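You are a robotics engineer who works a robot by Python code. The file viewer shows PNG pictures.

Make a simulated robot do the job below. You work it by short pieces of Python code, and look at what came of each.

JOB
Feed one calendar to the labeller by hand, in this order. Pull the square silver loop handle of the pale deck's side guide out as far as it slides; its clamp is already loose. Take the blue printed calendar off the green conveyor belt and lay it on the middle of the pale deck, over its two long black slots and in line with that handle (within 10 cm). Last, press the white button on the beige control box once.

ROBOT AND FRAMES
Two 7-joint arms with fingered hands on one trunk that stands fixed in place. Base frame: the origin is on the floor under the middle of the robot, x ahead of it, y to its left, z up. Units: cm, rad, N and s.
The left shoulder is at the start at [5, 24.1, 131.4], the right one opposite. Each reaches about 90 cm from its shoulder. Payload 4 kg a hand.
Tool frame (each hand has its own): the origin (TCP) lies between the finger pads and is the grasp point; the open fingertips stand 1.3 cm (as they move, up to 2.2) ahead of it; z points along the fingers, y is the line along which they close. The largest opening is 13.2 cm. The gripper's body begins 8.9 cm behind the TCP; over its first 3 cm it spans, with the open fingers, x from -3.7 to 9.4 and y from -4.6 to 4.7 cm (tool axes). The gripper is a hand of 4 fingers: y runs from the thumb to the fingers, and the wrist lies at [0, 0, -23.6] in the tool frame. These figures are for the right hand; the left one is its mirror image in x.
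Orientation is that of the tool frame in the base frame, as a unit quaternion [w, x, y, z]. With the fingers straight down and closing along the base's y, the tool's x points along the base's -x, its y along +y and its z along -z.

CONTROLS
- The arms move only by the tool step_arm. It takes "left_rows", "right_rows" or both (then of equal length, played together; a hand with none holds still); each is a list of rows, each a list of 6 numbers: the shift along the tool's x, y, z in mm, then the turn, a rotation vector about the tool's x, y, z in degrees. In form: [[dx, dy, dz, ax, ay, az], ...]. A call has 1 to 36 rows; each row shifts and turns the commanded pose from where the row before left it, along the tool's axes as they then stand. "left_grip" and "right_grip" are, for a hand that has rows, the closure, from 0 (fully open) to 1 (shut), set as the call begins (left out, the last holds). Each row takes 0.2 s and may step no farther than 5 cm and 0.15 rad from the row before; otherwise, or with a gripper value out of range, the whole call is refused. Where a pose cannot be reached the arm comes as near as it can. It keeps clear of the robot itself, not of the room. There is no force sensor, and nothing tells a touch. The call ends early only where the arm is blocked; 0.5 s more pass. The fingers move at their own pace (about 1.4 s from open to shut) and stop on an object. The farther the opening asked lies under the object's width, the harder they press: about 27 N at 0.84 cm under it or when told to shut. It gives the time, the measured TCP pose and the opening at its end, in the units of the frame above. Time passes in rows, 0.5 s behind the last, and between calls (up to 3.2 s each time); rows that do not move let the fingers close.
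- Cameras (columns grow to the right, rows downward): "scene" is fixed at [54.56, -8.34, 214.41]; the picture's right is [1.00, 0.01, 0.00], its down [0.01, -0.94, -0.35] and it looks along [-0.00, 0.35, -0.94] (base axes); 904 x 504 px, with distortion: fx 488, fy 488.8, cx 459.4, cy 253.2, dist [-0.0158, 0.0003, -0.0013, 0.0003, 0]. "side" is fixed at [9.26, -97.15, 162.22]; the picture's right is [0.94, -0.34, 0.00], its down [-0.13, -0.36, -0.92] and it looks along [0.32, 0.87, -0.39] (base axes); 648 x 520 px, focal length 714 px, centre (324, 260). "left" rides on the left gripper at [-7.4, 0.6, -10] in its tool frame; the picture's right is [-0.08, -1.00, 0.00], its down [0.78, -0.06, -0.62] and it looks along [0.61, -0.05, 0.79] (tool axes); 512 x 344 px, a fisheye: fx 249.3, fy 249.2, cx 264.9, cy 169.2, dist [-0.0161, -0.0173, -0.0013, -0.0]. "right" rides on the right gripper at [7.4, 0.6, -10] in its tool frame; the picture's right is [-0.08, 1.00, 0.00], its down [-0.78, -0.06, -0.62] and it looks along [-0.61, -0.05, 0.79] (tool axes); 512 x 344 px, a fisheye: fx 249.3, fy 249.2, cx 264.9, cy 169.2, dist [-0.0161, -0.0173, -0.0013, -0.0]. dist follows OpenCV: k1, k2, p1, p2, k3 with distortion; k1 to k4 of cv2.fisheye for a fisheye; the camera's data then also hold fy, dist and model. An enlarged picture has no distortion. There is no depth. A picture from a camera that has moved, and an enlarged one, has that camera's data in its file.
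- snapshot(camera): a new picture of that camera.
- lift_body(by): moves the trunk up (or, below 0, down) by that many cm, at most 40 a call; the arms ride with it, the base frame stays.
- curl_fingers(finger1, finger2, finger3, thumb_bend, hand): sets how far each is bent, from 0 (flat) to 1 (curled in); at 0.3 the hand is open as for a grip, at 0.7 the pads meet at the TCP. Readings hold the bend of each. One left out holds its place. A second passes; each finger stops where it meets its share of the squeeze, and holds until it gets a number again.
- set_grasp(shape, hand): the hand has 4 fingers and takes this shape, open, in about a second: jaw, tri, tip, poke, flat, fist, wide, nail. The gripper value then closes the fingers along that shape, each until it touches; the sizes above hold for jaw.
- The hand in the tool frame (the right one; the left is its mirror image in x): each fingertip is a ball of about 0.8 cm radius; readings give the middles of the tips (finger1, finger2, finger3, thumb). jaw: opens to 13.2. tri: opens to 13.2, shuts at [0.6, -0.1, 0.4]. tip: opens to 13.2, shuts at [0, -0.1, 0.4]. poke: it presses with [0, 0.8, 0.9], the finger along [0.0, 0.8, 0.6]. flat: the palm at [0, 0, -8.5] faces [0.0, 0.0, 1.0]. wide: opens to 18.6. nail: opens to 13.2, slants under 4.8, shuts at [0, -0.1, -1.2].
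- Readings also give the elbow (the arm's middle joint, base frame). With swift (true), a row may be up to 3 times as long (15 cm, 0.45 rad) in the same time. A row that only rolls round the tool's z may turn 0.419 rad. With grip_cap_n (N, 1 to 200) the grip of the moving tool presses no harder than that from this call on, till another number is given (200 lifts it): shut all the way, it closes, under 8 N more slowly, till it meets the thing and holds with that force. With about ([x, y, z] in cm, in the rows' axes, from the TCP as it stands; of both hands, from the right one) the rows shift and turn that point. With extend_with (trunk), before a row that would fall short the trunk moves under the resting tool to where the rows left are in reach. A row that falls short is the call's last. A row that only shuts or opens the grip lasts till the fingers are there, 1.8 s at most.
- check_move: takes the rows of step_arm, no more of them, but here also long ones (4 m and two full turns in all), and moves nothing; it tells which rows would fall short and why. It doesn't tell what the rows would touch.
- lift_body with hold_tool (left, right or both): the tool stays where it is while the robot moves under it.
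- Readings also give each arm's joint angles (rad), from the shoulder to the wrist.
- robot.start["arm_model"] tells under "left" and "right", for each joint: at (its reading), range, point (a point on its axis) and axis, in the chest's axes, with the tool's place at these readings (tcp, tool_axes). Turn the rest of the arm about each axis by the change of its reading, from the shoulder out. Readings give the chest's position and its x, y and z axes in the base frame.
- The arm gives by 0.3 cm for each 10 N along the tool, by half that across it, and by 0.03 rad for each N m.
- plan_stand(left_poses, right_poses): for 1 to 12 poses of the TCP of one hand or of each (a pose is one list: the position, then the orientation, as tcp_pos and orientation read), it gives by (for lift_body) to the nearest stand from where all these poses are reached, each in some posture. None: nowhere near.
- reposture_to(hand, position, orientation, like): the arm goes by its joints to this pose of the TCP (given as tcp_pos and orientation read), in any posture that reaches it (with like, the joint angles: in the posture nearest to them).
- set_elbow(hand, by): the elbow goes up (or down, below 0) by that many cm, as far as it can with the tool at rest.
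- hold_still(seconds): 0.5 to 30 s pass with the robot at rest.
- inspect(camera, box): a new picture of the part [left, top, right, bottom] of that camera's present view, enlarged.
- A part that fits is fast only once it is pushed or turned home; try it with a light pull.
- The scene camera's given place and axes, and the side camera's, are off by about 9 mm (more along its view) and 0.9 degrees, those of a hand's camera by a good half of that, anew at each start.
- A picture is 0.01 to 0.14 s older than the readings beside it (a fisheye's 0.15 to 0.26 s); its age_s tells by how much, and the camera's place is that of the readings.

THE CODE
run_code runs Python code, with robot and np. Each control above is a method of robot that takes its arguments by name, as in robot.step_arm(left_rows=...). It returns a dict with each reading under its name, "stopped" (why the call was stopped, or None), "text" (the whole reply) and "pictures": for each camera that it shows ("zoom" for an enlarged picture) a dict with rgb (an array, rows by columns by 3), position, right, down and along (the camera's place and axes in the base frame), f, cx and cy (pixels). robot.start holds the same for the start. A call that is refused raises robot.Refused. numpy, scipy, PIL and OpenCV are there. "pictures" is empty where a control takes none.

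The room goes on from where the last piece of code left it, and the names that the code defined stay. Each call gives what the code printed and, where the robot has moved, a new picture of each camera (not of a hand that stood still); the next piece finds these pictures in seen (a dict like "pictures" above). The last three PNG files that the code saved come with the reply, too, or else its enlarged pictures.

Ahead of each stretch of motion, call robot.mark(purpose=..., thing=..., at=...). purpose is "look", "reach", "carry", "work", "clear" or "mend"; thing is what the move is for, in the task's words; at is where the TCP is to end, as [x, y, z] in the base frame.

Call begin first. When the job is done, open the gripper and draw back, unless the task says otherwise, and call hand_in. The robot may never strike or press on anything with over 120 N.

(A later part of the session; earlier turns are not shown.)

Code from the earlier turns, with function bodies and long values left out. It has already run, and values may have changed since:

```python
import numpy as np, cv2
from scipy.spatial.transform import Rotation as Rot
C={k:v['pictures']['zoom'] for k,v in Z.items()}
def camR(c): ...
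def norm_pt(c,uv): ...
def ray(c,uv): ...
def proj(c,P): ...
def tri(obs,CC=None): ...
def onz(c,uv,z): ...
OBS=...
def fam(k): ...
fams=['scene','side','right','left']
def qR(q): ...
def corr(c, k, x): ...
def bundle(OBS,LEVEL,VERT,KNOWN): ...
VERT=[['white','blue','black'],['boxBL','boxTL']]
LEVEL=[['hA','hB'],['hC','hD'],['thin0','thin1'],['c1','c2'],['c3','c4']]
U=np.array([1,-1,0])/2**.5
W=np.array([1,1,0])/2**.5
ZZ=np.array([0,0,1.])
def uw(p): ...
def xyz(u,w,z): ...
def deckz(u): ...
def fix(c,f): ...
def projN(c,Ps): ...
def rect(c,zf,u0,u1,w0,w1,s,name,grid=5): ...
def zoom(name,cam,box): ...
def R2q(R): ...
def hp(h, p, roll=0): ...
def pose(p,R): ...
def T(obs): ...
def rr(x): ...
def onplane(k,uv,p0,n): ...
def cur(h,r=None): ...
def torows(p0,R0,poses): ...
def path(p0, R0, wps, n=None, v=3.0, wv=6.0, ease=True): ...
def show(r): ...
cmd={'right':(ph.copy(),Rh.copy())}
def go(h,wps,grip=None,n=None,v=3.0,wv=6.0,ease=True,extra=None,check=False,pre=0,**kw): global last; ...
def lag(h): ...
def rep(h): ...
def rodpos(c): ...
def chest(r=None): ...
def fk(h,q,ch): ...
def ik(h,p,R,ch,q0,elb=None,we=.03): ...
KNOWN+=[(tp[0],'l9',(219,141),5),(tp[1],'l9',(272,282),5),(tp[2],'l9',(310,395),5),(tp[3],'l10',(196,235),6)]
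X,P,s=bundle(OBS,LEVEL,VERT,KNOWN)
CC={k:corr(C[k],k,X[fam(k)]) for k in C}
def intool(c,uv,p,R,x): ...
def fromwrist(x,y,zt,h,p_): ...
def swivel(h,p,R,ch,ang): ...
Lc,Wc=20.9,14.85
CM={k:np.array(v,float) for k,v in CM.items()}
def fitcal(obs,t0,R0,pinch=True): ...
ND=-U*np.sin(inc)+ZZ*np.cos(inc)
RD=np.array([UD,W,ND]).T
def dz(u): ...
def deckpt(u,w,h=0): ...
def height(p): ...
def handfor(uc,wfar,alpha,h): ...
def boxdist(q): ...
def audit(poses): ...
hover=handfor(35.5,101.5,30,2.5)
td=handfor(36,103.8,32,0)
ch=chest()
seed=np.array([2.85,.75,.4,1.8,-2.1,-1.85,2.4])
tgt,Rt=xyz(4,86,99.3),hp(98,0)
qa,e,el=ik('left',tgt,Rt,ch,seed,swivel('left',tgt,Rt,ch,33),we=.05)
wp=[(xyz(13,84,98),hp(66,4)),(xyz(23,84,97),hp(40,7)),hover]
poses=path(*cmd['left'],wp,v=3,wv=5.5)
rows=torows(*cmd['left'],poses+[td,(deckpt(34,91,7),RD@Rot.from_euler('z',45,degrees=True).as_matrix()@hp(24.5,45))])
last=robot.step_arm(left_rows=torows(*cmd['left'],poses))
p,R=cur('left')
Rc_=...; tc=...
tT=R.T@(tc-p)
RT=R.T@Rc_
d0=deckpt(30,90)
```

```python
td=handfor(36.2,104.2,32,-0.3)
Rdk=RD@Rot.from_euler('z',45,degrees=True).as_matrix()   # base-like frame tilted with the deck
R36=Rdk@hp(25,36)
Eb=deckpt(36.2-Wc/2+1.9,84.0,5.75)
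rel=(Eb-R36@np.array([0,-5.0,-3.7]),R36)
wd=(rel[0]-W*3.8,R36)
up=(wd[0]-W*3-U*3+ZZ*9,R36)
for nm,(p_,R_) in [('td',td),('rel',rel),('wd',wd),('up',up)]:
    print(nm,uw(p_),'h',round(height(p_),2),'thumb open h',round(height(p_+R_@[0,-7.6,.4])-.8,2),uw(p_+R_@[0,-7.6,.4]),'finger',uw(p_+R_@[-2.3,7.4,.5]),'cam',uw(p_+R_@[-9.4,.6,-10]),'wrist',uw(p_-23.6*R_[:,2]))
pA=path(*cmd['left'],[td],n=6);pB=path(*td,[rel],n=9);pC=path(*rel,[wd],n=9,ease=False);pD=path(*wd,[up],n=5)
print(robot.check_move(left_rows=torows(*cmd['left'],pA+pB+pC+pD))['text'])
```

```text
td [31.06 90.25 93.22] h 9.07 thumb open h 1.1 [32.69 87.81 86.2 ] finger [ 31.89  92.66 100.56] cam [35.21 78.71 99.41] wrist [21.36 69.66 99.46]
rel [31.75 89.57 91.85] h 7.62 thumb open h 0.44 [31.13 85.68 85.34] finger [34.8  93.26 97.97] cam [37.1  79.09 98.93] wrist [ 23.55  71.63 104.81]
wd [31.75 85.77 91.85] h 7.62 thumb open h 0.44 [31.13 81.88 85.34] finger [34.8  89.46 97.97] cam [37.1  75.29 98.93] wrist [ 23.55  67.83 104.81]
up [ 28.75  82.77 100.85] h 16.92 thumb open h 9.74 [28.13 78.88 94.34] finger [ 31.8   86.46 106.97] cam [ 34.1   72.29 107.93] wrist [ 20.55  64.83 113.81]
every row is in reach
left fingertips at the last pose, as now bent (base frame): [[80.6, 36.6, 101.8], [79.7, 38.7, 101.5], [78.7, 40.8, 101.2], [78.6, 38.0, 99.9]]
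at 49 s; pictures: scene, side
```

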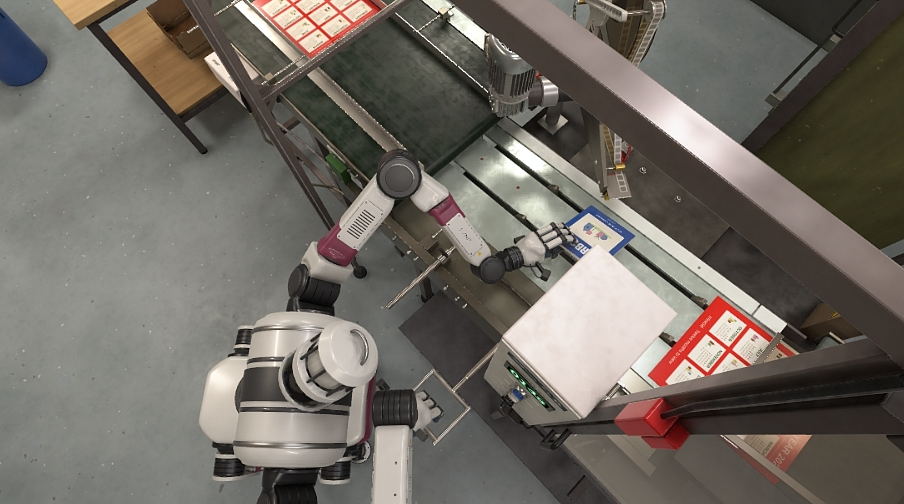

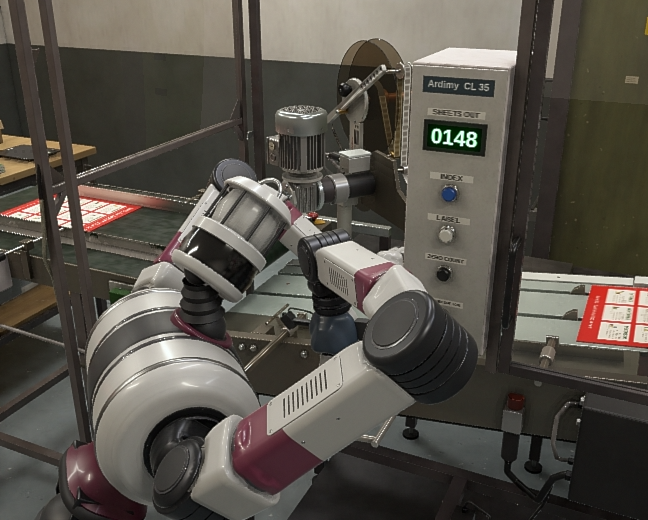

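```python
td=(td[0]+W*.5,td[1]);rel=(rel[0]+W*.5,R36)
robot.mark(purpose='carry',thing='blue printed calendar',at=td[0].tolist())
go('left',[td],n=7);rep('left');print(last['left_elbow'],last['left_joint angles'])
zoom('l20','left',[170,0,470,300]);zoom('s16','scene',[520,150,700,290]);
p,R=cur('left')
for k in ['c1','c2','c3','c4','c4b']: q=p+R@(tT+RT@CM[k]);print(k,proj(CC['l20'],q),proj(CC['s16'],q),round(height(q),2))
```

```text
t 51.3 None uw [31.06 90.69 93.24] lag [ 0.   -0.06  0.02] [-0.24  0.06  0.16] open 0.52 bend [0.69, 0.69, 0.69, 0.69] tips [[-2.36, 1.04, 0.33], [-0.07, 1.05, 0.49], [2.31, 0.92, 0.47], [0.01, -1.11, 0.29]]
[39.61, 49.25, 112.02] [2.848, 0.873, 0.628, 1.784, -2.787, -0.929, 2.274]
c1 [118.19 447.39] [277.08 286.02] 11.46
c2 [169.03  56.34] [439.46 415.97] 11.44
c3 [156.55 361.01] [409.4 209.7] 0.47
c4 [173.35 265.25] [560.14 323.25] 0.45
c4b [178.73 265.92] [554.55 330.63] -0.23
at 51 s; pictures: scene, left, side, 164_zoom.png, 165_zoom.png
```

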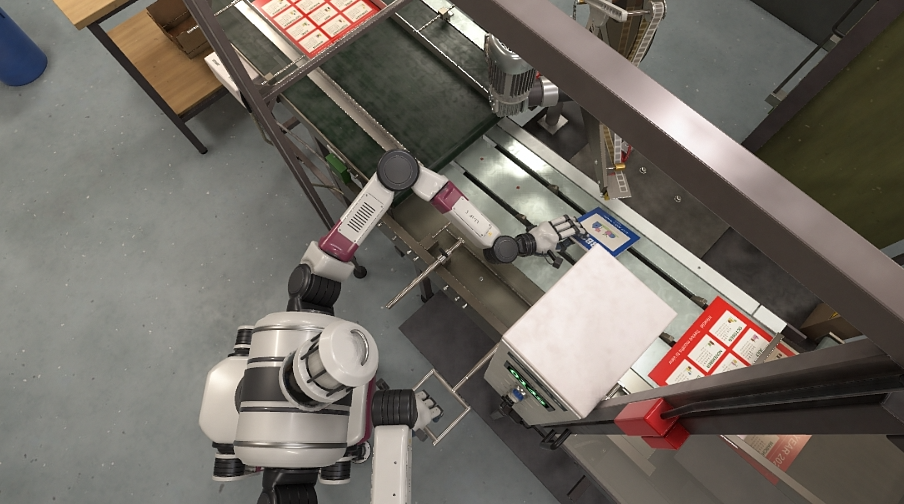

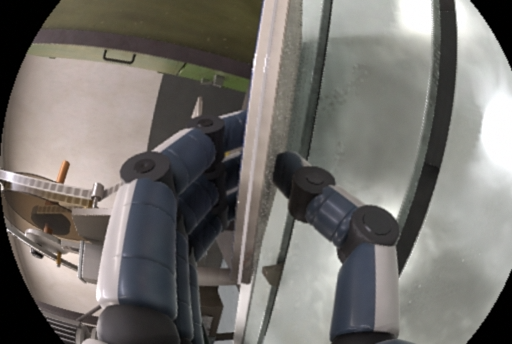

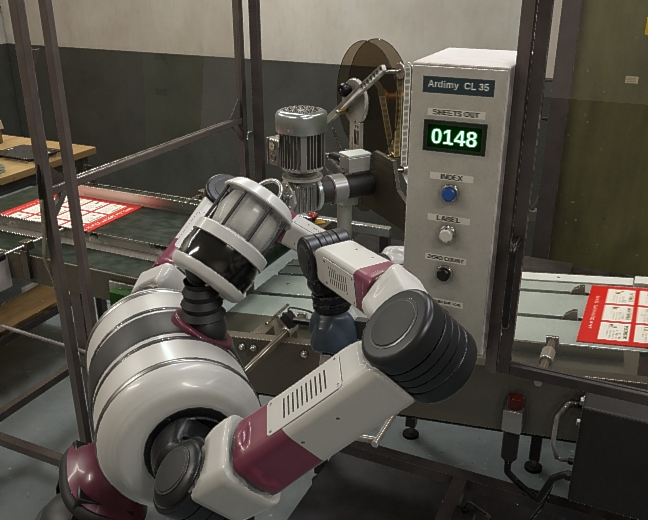

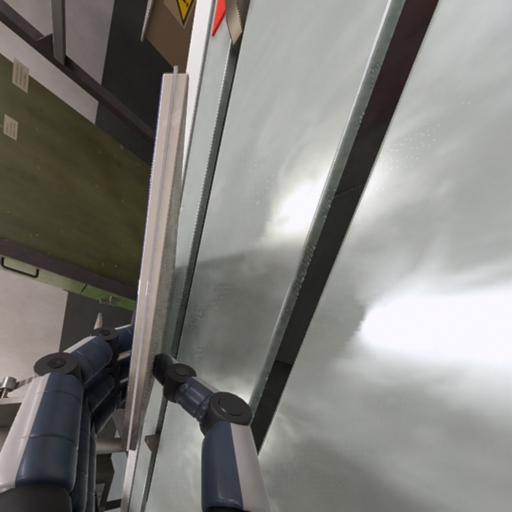

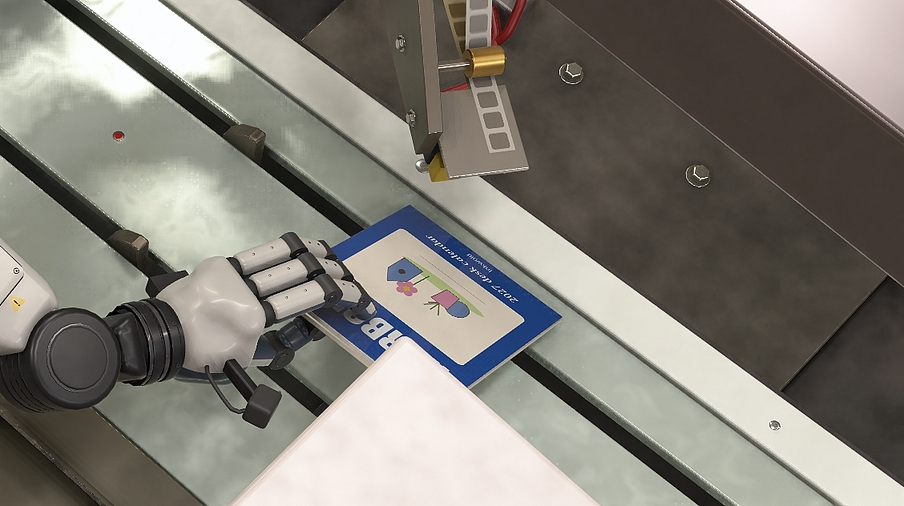

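```python
robot.mark(purpose='carry',thing='blue printed calendar',at=rel[0].tolist())
go('left',[rel],grip=0.0,n=9);rep('left');print(last['left_elbow'],last['left_joint angles'])
zoom('l21','left',[250,0,500,300]);zoom('s17','scene',[520,150,700,290]);
```

```text
t 53.7 None uw [31.76 89.77 91.87] lag [ 0.01 -0.31  0.02] [ 0.57 -0.11 -0.04] open 13.14 bend [0.3, 0.3, 0.3, 0.27] tips [[-2.27, 7.41, 0.51], [0.03, 7.35, 0.42], [2.29, 7.43, 0.59], [0.02, -7.96, 0.24]]
[39.96, 49.01, 111.56] [2.784, 0.881, 0.857, 1.649, -2.217, -0.916, 1.56]
at 54 s; pictures: scene, left, side, 168_zoom.png, 169_zoom.png
```

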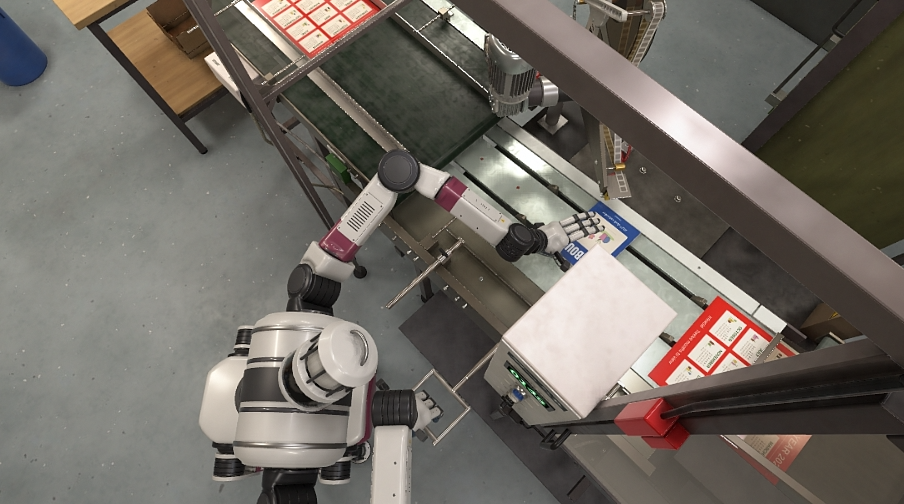

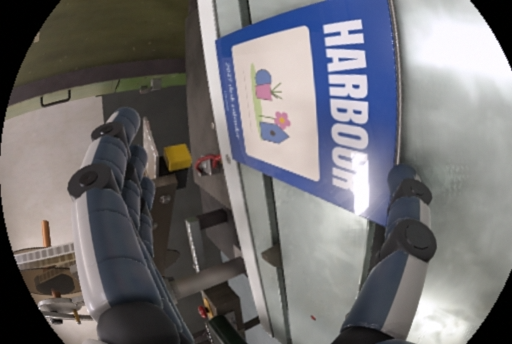

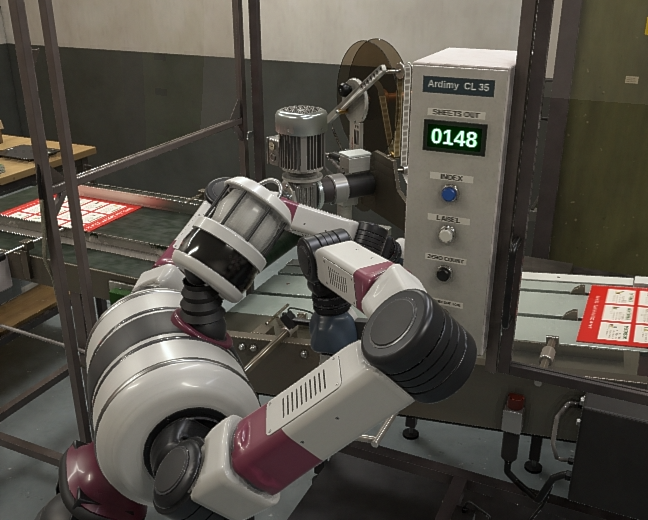

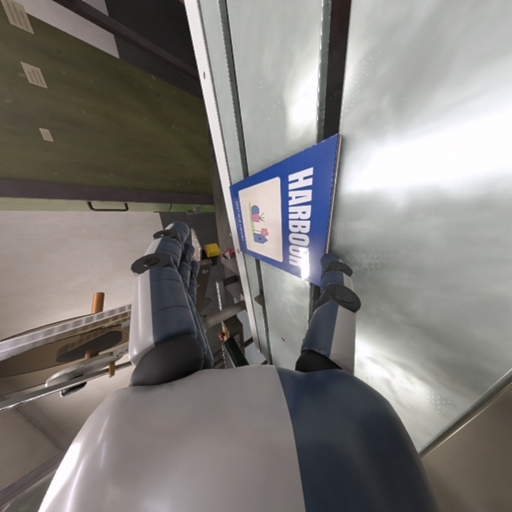

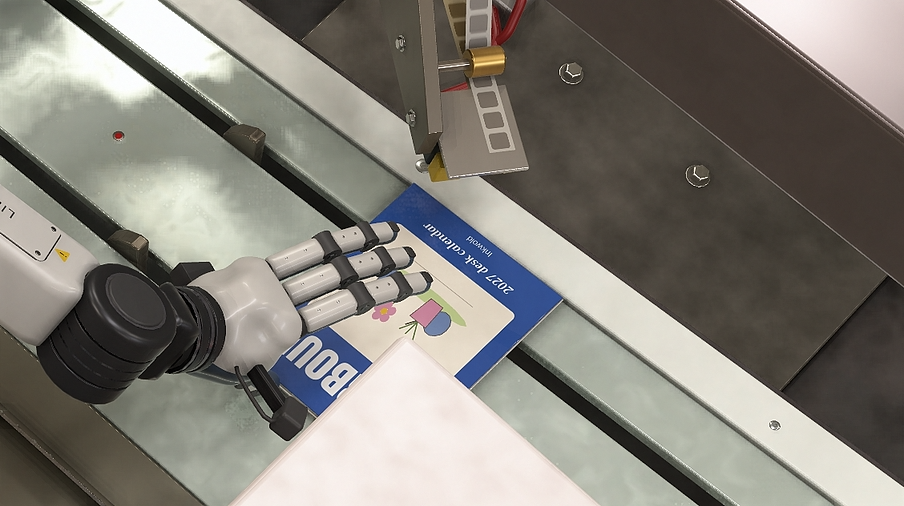

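```python
zoom('l22','left',[190,0,430,240]);
CC['lraw']=fix(seen['left'],'left')
tc,Rc_=fitcal([('c3','s17',(415,183)),('c4','s17',(563,299)),('c2','l21',(340,134)),('c4','l21',(230,185)),('c4','lraw',(217,39)),('c3','lraw',(234,159))],deckpt(29,86.3,.8),RD,pinch=False)
print('cal in deck frame',np.degrees(Rot.from_matrix(RD.T@Rc_).as_euler('ZXY')))
for k in ['c1','c2','c3','c4']: print(k,round(height(tc+Rc_@CM[k]),2),proj(CC['l22'],tc+Rc_@CM[k]),proj(CC['s17'],tc+Rc_@CM[k]))
print(T([('s17',(415,183)),('lraw',(234,159))]),T([('s17',(563,299)),('lraw',(217,39))]))
p,R=cur('left');print('thumb',uw(p+R@last['left_fingertips'][3]),height(p+R@last['left_fingertips'][3]))
```

```text
res [ 0.1  0.5 -0.1  0.1 -0.   0.  -0.   0.6 -0.1  0.6 -0.6 -0.4]
c1 [80.43 41.63 83.49] [27.44 86.31 83.49] above deck -0.9 tool [ 3.83 -9.26  0.56]
c2 [90.77 31.08 84.98] [42.21 86.16 84.98] above deck -1.3 tool [-10.17  -6.61   4.75]
c3 [95.3  56.3  84.28] [ 27.57 107.2   84.28] above deck -0.2 tool [10.77  3.09 15.92]
c4 [105.64  45.75  85.77] [ 42.35 107.04  85.77] above deck -0.5 tool [-3.22  5.74 20.11]
normal in tool [-0.04  0.79 -0.62] droop -38.08926087308529 tips in cal [[8.71, 7.8, 13.36], [6.51, 8.46, 13.29], [4.44, 9.38, 13.17], [3.73, -0.73, 1.36]]
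cal in deck frame [-0.64  2.09  1.34]
c1 -0.14 [337.76 463.97] [238.98 352.16]
c2 -0.49 [390.35  17.32] [384.66 477.36]
c3 0.62 [ 89.9 368.5] [415.14 184.04]
c4 0.27 [ 58.44 174.61] [562.79 299.19]
(array([ 27.43, 107.39,  84.03]), array([95.33, 56.54, 84.03]), array([0.05, 0.05])) (array([ 42.41, 107.03,  85.78]), array([105.67,  45.69,  85.78]), array([0.07, 0.07]))
thumb [31.01 85.5  85.19] 1.104044772813028
at 54 s; pictures: 171_zoom.png
```

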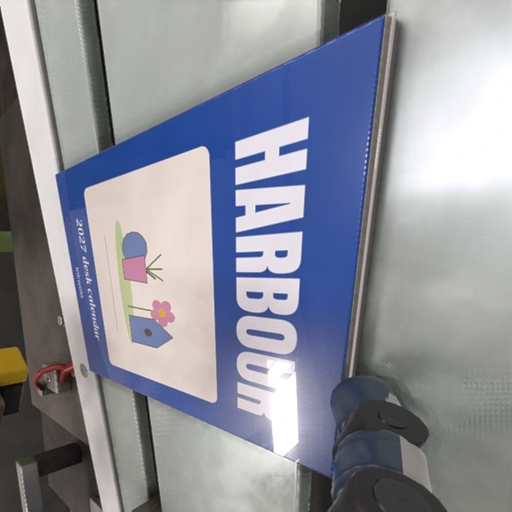

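```python
w_a=(rel[0]-W*2.5+ND*0.8,R36);w_b=(rel[0]-W*7-U*3+ZZ*11,R36)
robot.mark(purpose='clear',thing='blue printed calendar',at=w_b[0].tolist())
go('left',[w_a,w_b],n=9);rep('left');print(last['left_elbow'],last['left_joint angles'])
zoom('l23','left',[270,40,470,240]);zoom('s18','scene',[520,150,700,290]);
```

```text
t 56.7 None uw [ 28.59  82.91 103.15] lag [-0.16 -0.17  0.3 ] [-0.12 -0.01 -0.03] open 13.15 bend [0.3, 0.3, 0.3, 0.3] tips [[-2.27, 7.41, 0.51], [0.03, 7.35, 0.42], [2.29, 7.43, 0.59], [0.04, -7.45, 0.44]]
[36.93, 52.21, 109.39] [2.691, 1.042, 1.388, 1.855, -2.161, -1.349, 1.333]
at 57 s; pictures: scene, left, side, 173_zoom.png, 174_zoom.png
```

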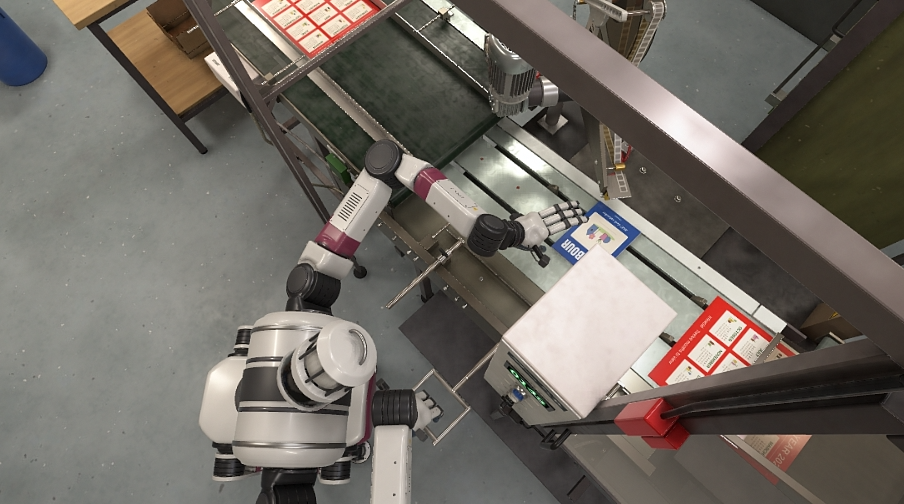

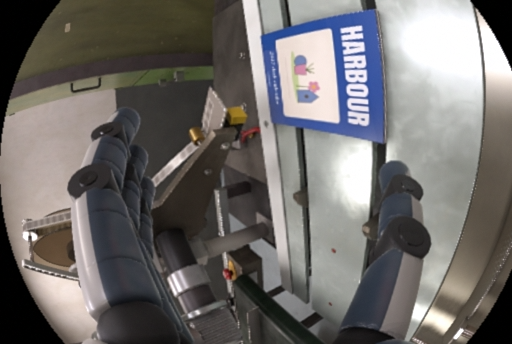

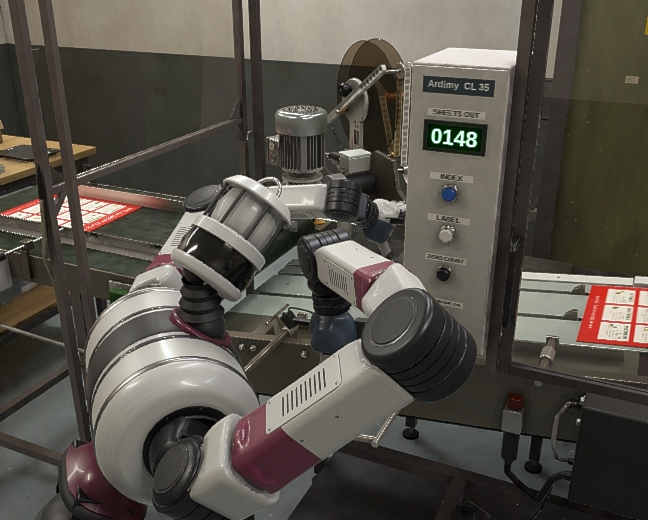

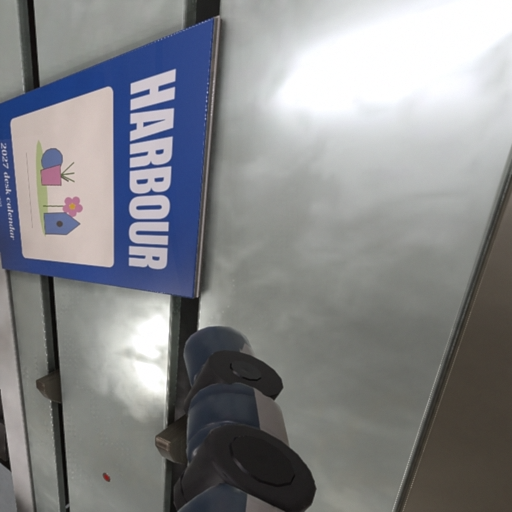

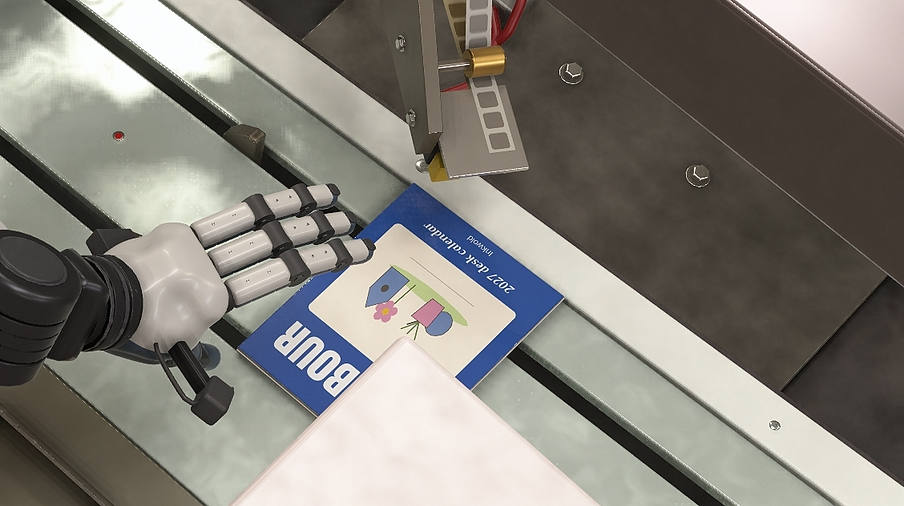

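```python
CC['lraw2']=fix(seen['left'],'left')
tc,Rc_=fitcal([('c3','s18',(415,183)),('c4','s18',(565,298)),('c1','s18',(238,347)),('c2','l23',(215,16)),('c1','l23',(194,297)),('c4','lraw2',(262,36)),('c3','lraw2',(272,124))],deckpt(29,86.3,.8),RD,pinch=False)
print('cal in deck frame',np.degrees(Rot.from_matrix(RD.T@Rc_).as_euler('ZXY')),'centre',uw(tc+Rc_@[Wc/2,Lc/2,0]),[round(height(tc+Rc_@CM[k]),2) for k in ['c1','c2','c3','c4']])
print('handle line u',uw(P['hJ'])[0],uw(P['gblock'])[0])
Bw=P['white'].copy();print(Bw,uw(Bw))
cmd['right']=cur('right')
ch=chest();qr=np.array(last['right_joint angles'])
for nm,Rb in [('h45p0',hp(45,0)),('h45p-15',hp(45,-15)),('h45p15',hp(45,15)),('h30p0',hp(30,0)),('h60 roll',hp(65,0,-90)),('h25 roll',hp(25,0,90))]:
    tip=Rb@np.array([0,.8,1.3]);pre=Bw-W*5-tip
    print(nm,Rb[:,1]);go('right',[(pre,Rb),(pre+W*5.5,Rb)],check=True,v=3,wv=6.5)
```

```text
res [-0.1 -0.1 -0.5 -0.9  0.5 -0.3  0.4 -0.2 -0.1  0.2  0.  -0.5  0.5 -1.2]
c1 [80.23 41.66 84.68] [27.27 86.18 84.68] above deck 0.3 tool [  4.5  -13.63  12.15]
c2 [90.52 31.12 86.55] [42.   86.01 86.55] above deck 0.3 tool [ -9.51 -10.73  16.11]
c3 [95.18 56.25 84.59] [ 27.53 107.08  84.59] above deck 0.1 tool [11.42 -2.17 28.2 ]
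c4 [105.48  45.71  86.45] [ 42.26 106.91  86.45] above deck 0.2 tool [-2.6   0.73 32.16]
normal in tool [ 0.    0.81 -0.58] droop -35.59488432129222 tips in cal [[7.39, 0.36, 23.86], [5.18, 1.02, 23.87], [3.11, 1.94, 23.84], [2.29, -7.08, 11.82]]
cal in deck frame [-0.67 -0.34 -0.12] centre [34.77 96.55 85.57] [np.float64(1.06), np.float64(1.09), np.float64(0.93), np.float64(0.96)]
handle line u 36.854407368279965 36.732909852559686
[ 64.92  -1.93 120.  ] [ 47.27  44.55 120.  ]
h45p0 [0. 0. 1.]
20 every row is in reach
right fingertips at the last pose, as now bent (base frame): [[63.1, -0.6, 123.2], [64.7, -2.3, 123.2], [66.4, -3.9, 123.2], [64.6, -2.3, 114.8]]
h45p-15 [-0.18 -0.18  0.97]
23 every row is in reach
right fingertips at the last pose, as now bent (base frame): [[62.5, -1.2, 122.9], [64.2, -2.9, 122.9], [65.8, -4.5, 122.9], [65.6, -1.4, 114.7]]
h45p15 [0.18 0.18 0.97]
17 every row is in reach
right fingertips at the last pose, as now bent (base frame): [[63.7, 0.0, 123.3], [65.4, -1.6, 123.3], [67.0, -3.3, 123.3], [63.7, -3.2, 115.3]]
h30p0 [0. 0. 1.]
20 every row is in reach
right fingertips at the last pose, as now bent (base frame): [[63.5, -0.1, 123.2], [64.6, -2.1, 123.2], [65.8, -4.1, 123.2], [64.5, -2.1, 114.8]]
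h60 roll [-0.91  0.42  0.  ]
28 every row is in reach
right fingertips at the last pose, as now bent (base frame): [[62.0, -1.0, 117.6], [62.0, -1.0, 119.9], [62.0, -1.0, 122.2], [69.5, -4.7, 119.9]]
h25 roll [ 0.42 -0.91  0.  ]
29 every row is in reach
right fingertips at the last pose, as now bent (base frame): [[66.0, -5.1, 122.2], [65.9, -5.1, 119.9], [65.9, -5.1, 117.6], [62.3, 2.5, 119.9]]
at 57 s; pictures: scene, side
```

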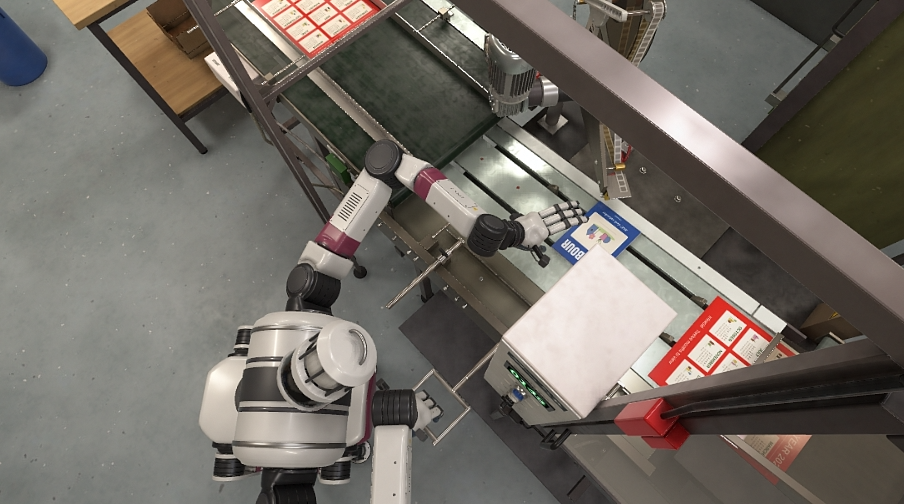

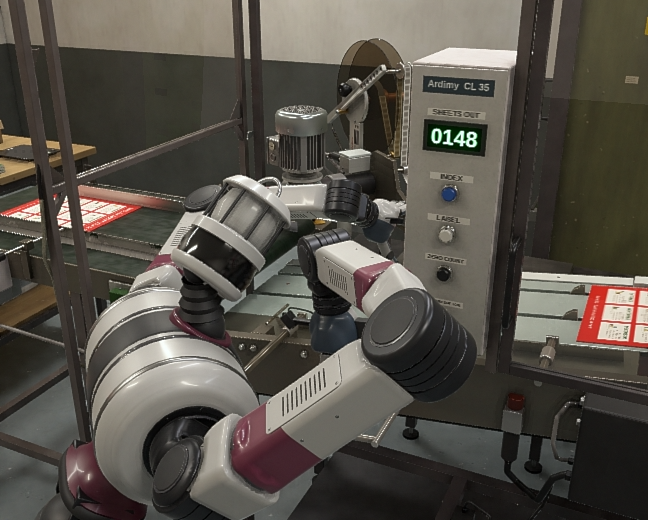

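```python
robot.mark(purpose='reach',thing='white button',at=Bw.tolist())
last=robot.set_grasp(shape='poke',hand='right');rep('right')
zoom('r8','right',[100,60,480,344]);
```

```text
t 58.3 None uw [36.93 27.39 97.3 ] lag [ 0.02  0.04 -0.03] [0. 0. 0.] open 0.0 bend [0.81, 0.79, 0.81, 0.34] tips [[2.32, 0.94, -3.19], [0.03, 1.14, -2.98], [-2.32, 0.93, -3.2], [-0.05, 0.39, 0.39]]
at 58 s; pictures: scene, right, side, 184_zoom.png
```

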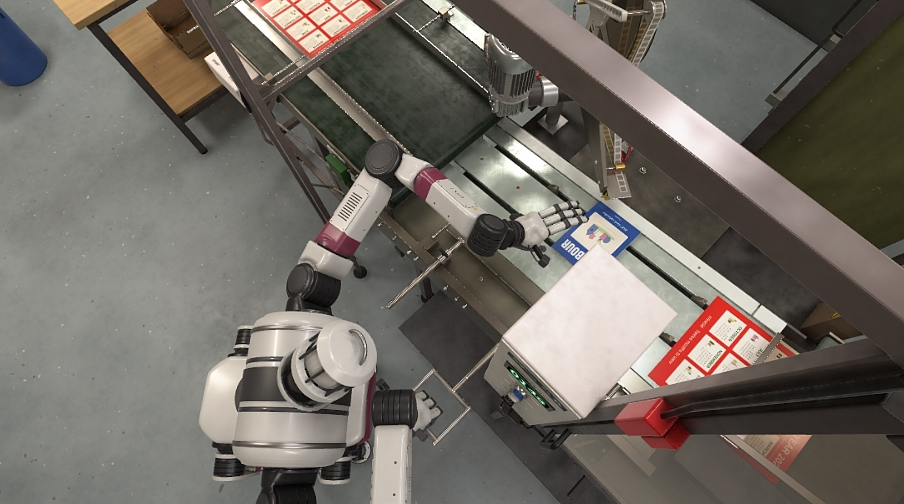

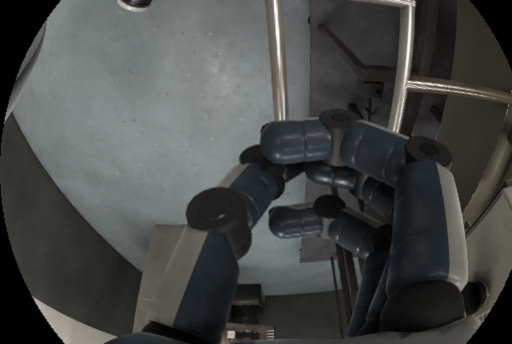

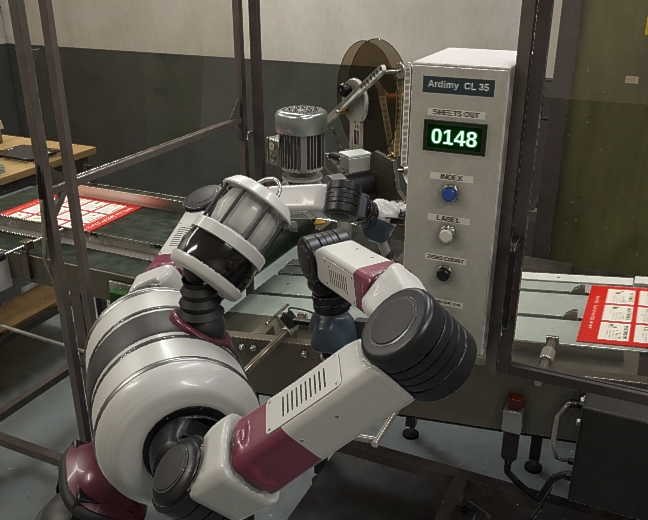

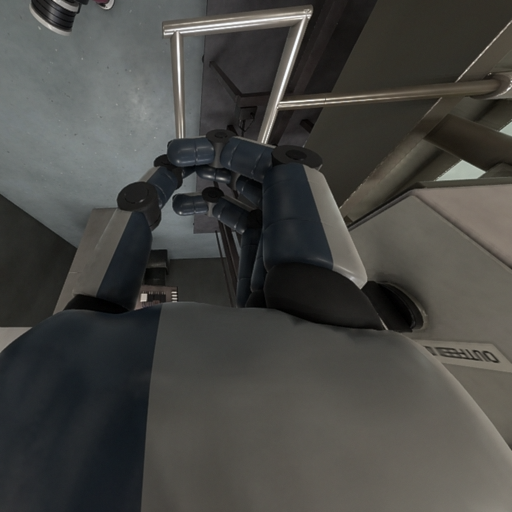

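```python
Rb=hp(45,8)
tb=np.array([-.03,.39,.39])
def at_gap(g,Bw_=None): return (Bw if Bw_ is None else Bw_)-W*(g+.8)-Rb@tb
cmd['right']=cur('right')
go('right',[(at_gap(4),Rb)],check=True,v=3,wv=6.5)
robot.mark(purpose='reach',thing='white button',at=at_gap(0).tolist())
go('right',[(at_gap(4),Rb)],v=3,wv=6.5);show(last);print(lag('right'))
zoom('r9','right',[170,20,400,220]);zoom('d9','side',[370,160,510,290]);zoom('s19','scene',[450,340,570,440])
p,R=cur('right')
for k in ['r9','d9','s19']: print(k,proj(CC[k],Bw),proj(CC[k],P['blue']),proj(CC[k],P['black']),'thumb',proj(CC[k],p+R@tb))
```

```text
16 every row is in reach
right fingertips at the last pose, as now bent (base frame): [[57.4, -6.2, 121.1], [59.2, -7.7, 121.1], [60.6, -9.5, 121.0], [61.5, -5.4, 119.9]]
t 61.9 stopped None
left [ 78.85  38.41 103.15] uw [ 28.6   82.92 103.15] z [ 0.78  0.29 -0.55] y [0.46 0.32 0.83] open 13.15 bend [0.3, 0.3, 0.3, 0.3] 
   q [2.843, 1.042, 1.316, 1.868, -2.108, -1.349, 1.335] elbow [37.14, 52.36, 109.21] 
   tips [[-2.27, 7.41, 0.51], [0.03, 7.35, 0.42], [2.29, 7.43, 0.59], [0.04, -7.45, 0.44]]
right [ 61.11  -5.83 119.59] uw [ 47.33  39.09 119.59] z [ 0.7   0.7  -0.14] y [0.1  0.1  0.99] open 0.0 bend [0.81, 0.81, 0.81, 0.34] 
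   q [2.635, 0.946, 2.018, 2.234, -1.834, -0.89, 0.881] elbow [40.49, -50.04, 108.43] 
   tips [[2.26, 1.18, -3.3], [0.0, 1.06, -3.27], [-2.3, 1.06, -3.3], [0.03, -0.09, 0.41]]
chest [18.88, 0.01, 99.68]
(array([ 0.09, -0.22, -0.08]), array([ 0.19,  0.22, -0.16]))
r9 [237.44 275.24] [437.55 272.21] [ 66.67 276.83] thumb [220.63 352.41]
d9 [346.16 301.08] [358.22 133.96] [334.44 457.45] thumb [312.71 345.35]
s19 [469.44 282.33] [493.16 267.08] [449.44 294.09] thumb [374.64 384.39]
at 62 s; pictures: scene, right, side, 188_zoom.png, 189_zoom.png, 190_zoom.png
```

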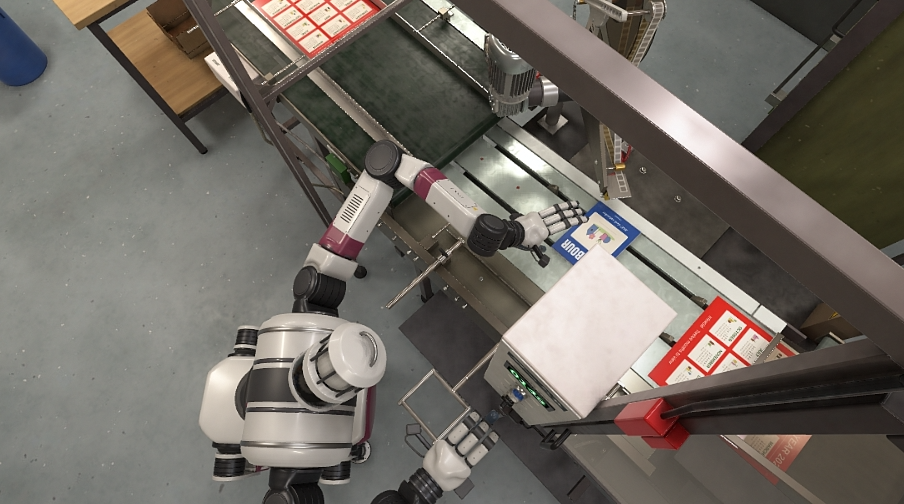

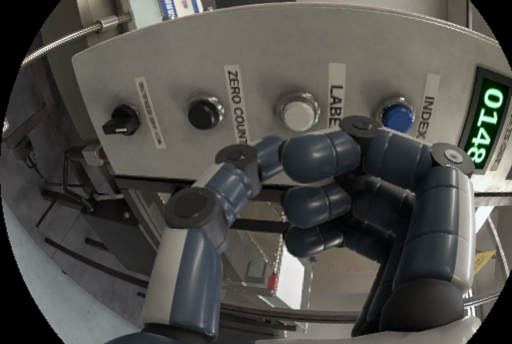

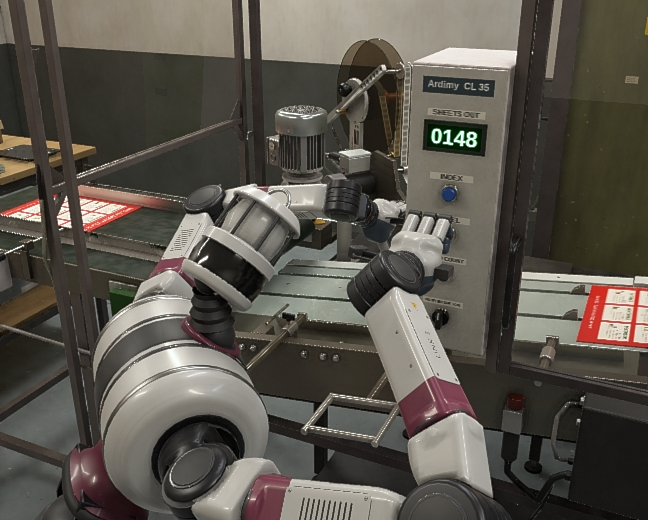

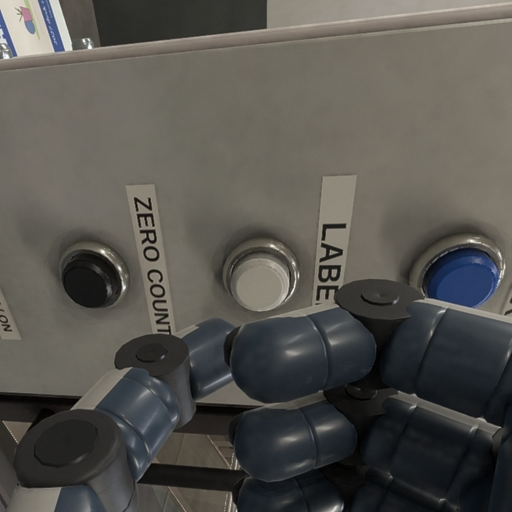

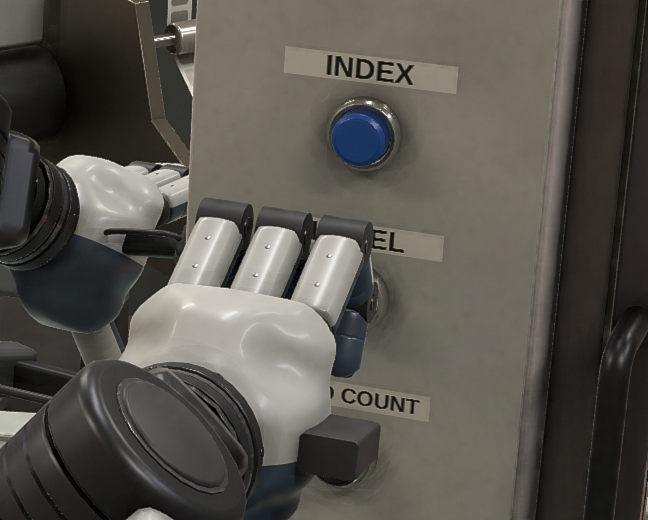

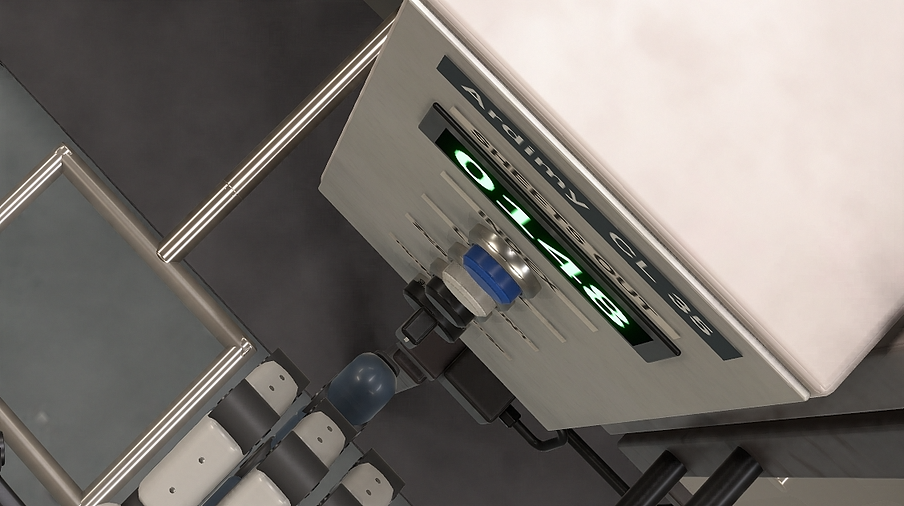

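```python
p7=np.array([48.09,-3.36,88.45])
c7=C['r7'];
# tool pose at r7 from the camera's data
Rcam_t=camR(C['r9']).T@R;pcam_t=R.T@(C['r9']['position']-p)
R7=camR(c7)@Rcam_t;p7=c7['position']-R7@pcam_t;print(p7)
t7=[[2.3,3.66,0.44],[-0.02,3.66,0.51],[-2.34,3.7,0.47],[0.0,-4.03,0.41]]
KN2=KNOWN+[(p7+R7@np.array(t),'r7',uv,2.5) for t,uv in zip(t7,[(418,228),(407,308),(399,373),(131,329)])]
OBS['white']+=[('r9',(259,286)),('s19',(463,293))]
OBS['blue']+=[('r9',(463,282)),('s19',(487,279)),('d9',(358,138))]
OBS['black']+=[('r9',(86,283))]
X2,P2,s=bundle(OBS,LEVEL,VERT,KN2)
for f in fams: print(f,np.degrees(X2[f][:3]),X2[f][3:])
CC2={k:corr(C[k],k,X2[fam(k)]) for k in C}
for n in ['white','blue','black','boxBL']: print(n,P2[n],uw(P2[n]),[(k,np.round(proj(CC2[k],P2[n])-uv,1).tolist()) for k,uv in OBS[n]])
for p_,k,uv,s_ in KN2[-4:]: print(proj(CC2[k],p_)-uv)
tt=p+R@np.array(last['right_fingertips'][3]);print('thumb',uw(tt),proj(CC2['r9'],tt),proj(CC2['s19'],tt))
```

```text
[48.11 -3.5  88.65]
scene [-0.12  0.08 -0.66] [-0.07  0.38  0.6 ]
side [-0.45  0.11  0.05] [-0.39 -0.09  0.  ]
right [-0.1  -0.5   0.32] [-0.46  0.31  0.06]
left [-0.06 -0.38 -0.06] [ 0.41 -0.67 -0.02]
white [ 64.61  -2.49 120.47] [ 47.45  43.92 120.47] [('d3', [0.2, -1.4]), ('r2', [-2.1, 0.6]), ('r9', [-0.9, -1.4]), ('s19', [0.1, -0.3])]
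blue [ 64.65  -2.47 127.44] [ 47.46  43.96 127.44] [('d3', [-0.8, -0.6]), ('r2', [-3.1, -0.0]), ('r9', [-1.9, -0.5]), ('s19', [-0.8, -0.3]), ('d9', [0.1, -3.6])]
black [ 64.6   -2.37 113.56] [ 47.36  44.01 113.56] [('d3', [-0.2, -2.1]), ('r2', [-0.8, 1.3]), ('r9', [-1.6, 0.9])]
boxBL [60.59  3.72 99.07] [40.21 45.48 99.07] [('s1', [1.0, -5.9]), ('d3', [0.6, -0.4]), ('r1', [-1.0, -0.3]), ('l2', [-1.0, 2.1])]
[1.12 1.21]
[ 0.38 -0.36]
[ 1.32 -1.27]
[ 2.14 -0.09]
thumb [ 47.3   39.48 119.44] [216.31 348.47] [372.53 379.56]
at 62 s; pictures: none, as the robot has not moved
```

```python
Bw=P2['white'].copy();X=X2
off=cmd['right'][0]-tt     # commanded TCP relative to the thumb's measured middle
def at_gap(g): return Bw-W*(g+.8)+off-ZZ*0.1
robot.mark(purpose='work',thing='white button',at=at_gap(-1.0).tolist())
p0,R0=cmd['right']
poses=[(p0+(at_gap(2)-p0)*a,Rb) for a in (.3,.7,1)]+[(at_gap(g),Rb) for g in (1.2,.5,0,-.4,-.75,-1.0)]
last=robot.step_arm(right_rows=torows(p0,R0,poses));cmd['right']=poses[-1];rep('right')
p,R=cur('right');print('thumb',uw(p+R@np.array(last['right_fingertips'][3])))
zoom('r10','right',[170,60,400,260]);zoom('d10','side',[370,100,510,290]);zoom('s20','scene',[450,340,570,440]);
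```

```text
t 64.2 None uw [ 47.45  43.11 120.61] lag [ 0.06 -0.84  0.02] [ 0.16  0.14 -0.23] open 0.0 bend [0.81, 0.81, 0.81, 0.35] tips [[2.26, 1.18, -3.3], [0.0, 1.06, -3.27], [-2.3, 1.06, -3.3], [0.0, 0.02, 0.32]]
thumb [ 47.45  43.42 120.58]
at 64 s; pictures: scene, right, side, 193_zoom.png, 194_zoom.png, 195_zoom.png
```

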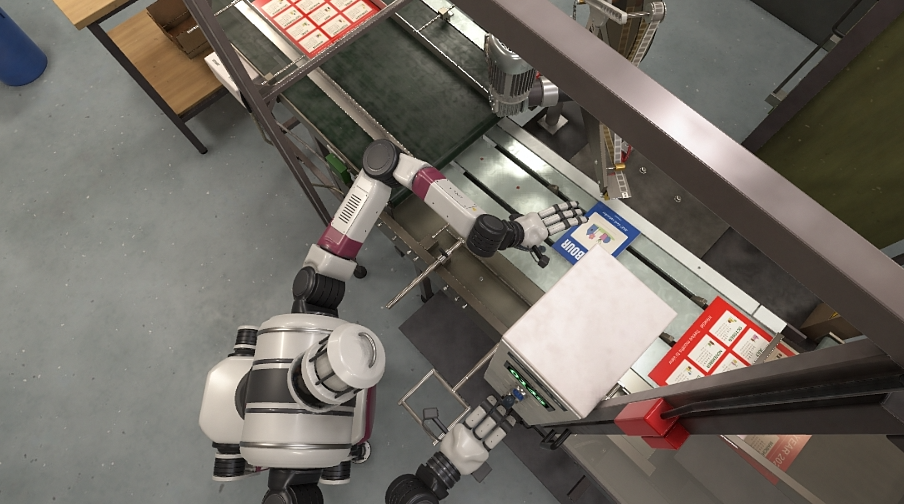

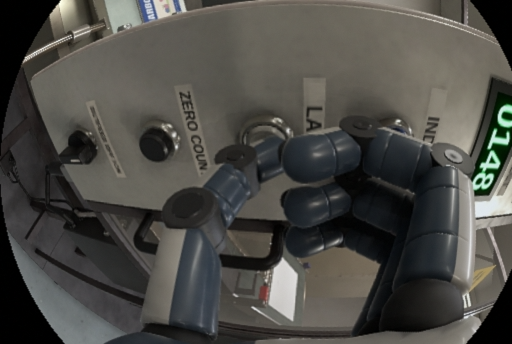

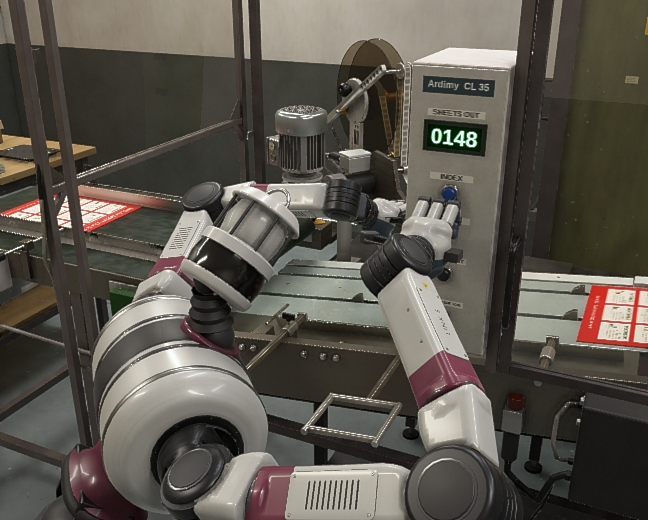

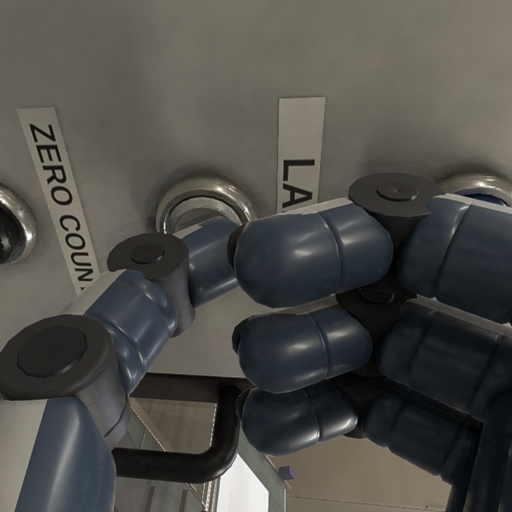

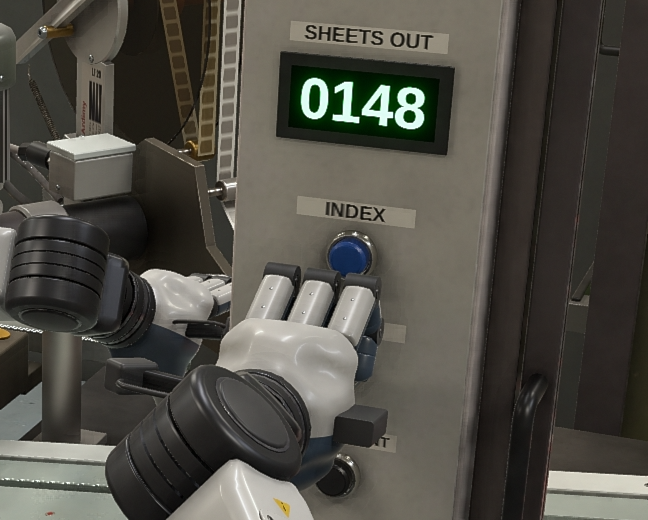

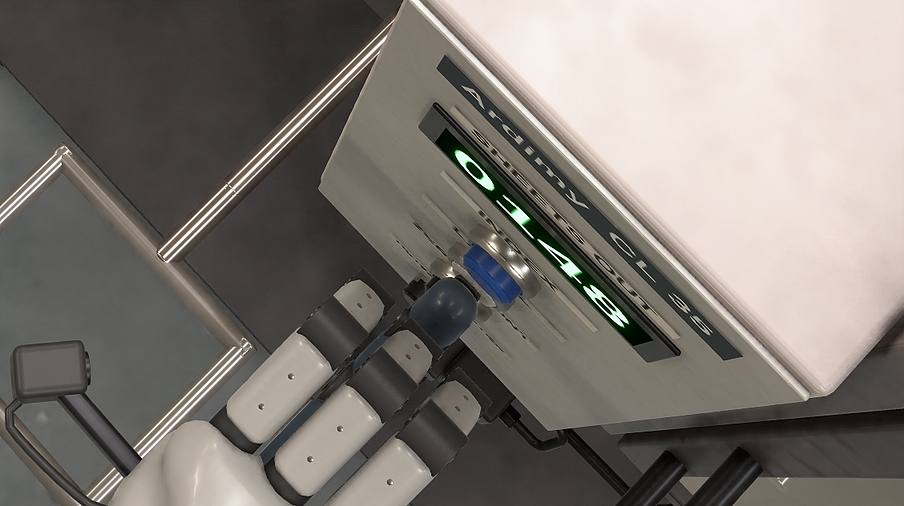

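```python
pb=at_gap(9)
go('right',[(pb,Rb)],n=6,check=True)
robot.mark(purpose='clear',thing='white button',at=pb.tolist())
go('right',[(pb,Rb)],n=6);rep('right')
last=robot.set_grasp(shape='jaw',hand='right');show(last)
print('guide out',rodpos(zoom('s6','scene',[385,195,535,320])))
zoom('s21','scene',[520,150,700,290]);zoom('r11','right',[150,20,420,220]);
```

```text
6 every row is in reach
right fingertips at the last pose, as now bent (base frame): [[53.7, -10.2, 122.1], [55.3, -11.8, 122.1], [56.9, -13.4, 122.1], [57.7, -9.4, 120.6]]
t 66.0 None uw [ 47.36  33.91 120.56] lag [-0.03 -0.04 -0.03] [0.1  0.09 0.06] open 0.0 bend [0.81, 0.81, 0.81, 0.34] tips [[2.26, 1.18, -3.3], [0.0, 1.06, -3.27], [-2.3, 1.06, -3.3], [-0.04, 0.01, 0.38]]
t 66.9 stopped None
left [ 78.85  38.49 103.14] uw [ 28.54  82.97 103.14] z [ 0.78  0.29 -0.55] y [0.46 0.32 0.83] open 13.15 bend [0.3, 0.3, 0.3, 0.3] 
   q [2.889, 1.035, 1.257, 1.868, -2.094, -1.328, 1.349] elbow [36.91, 52.37, 110.14] 
   tips [[-2.27, 7.41, 0.51], [0.03, 7.35, 0.42], [2.29, 7.43, 0.59], [0.04, -7.45, 0.44]]
right [ 57.47  -9.52 120.59] uw [ 47.37  33.91 120.59] z [ 0.7   0.7  -0.14] y [0.1  0.1  0.99] open 13.02 bend [0.32, 0.32, 0.33, 0.3] 
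   q [2.737, 1.096, 2.009, 2.295, -1.658, -0.869, 0.819] elbow [35.65, -53.37, 108.43] 
   tips [[2.26, 6.96, 0.59], [0.04, 6.98, 0.59], [-2.27, 7.0, 0.64], [0.02, -7.23, 0.59]]
chest [18.92, 0.06, 99.73]
guide out (np.float64(9.5), 0.17)
at 67 s; pictures: scene, right, side, 200_zoom.png, 201_zoom.png, 202_zoom.png
```

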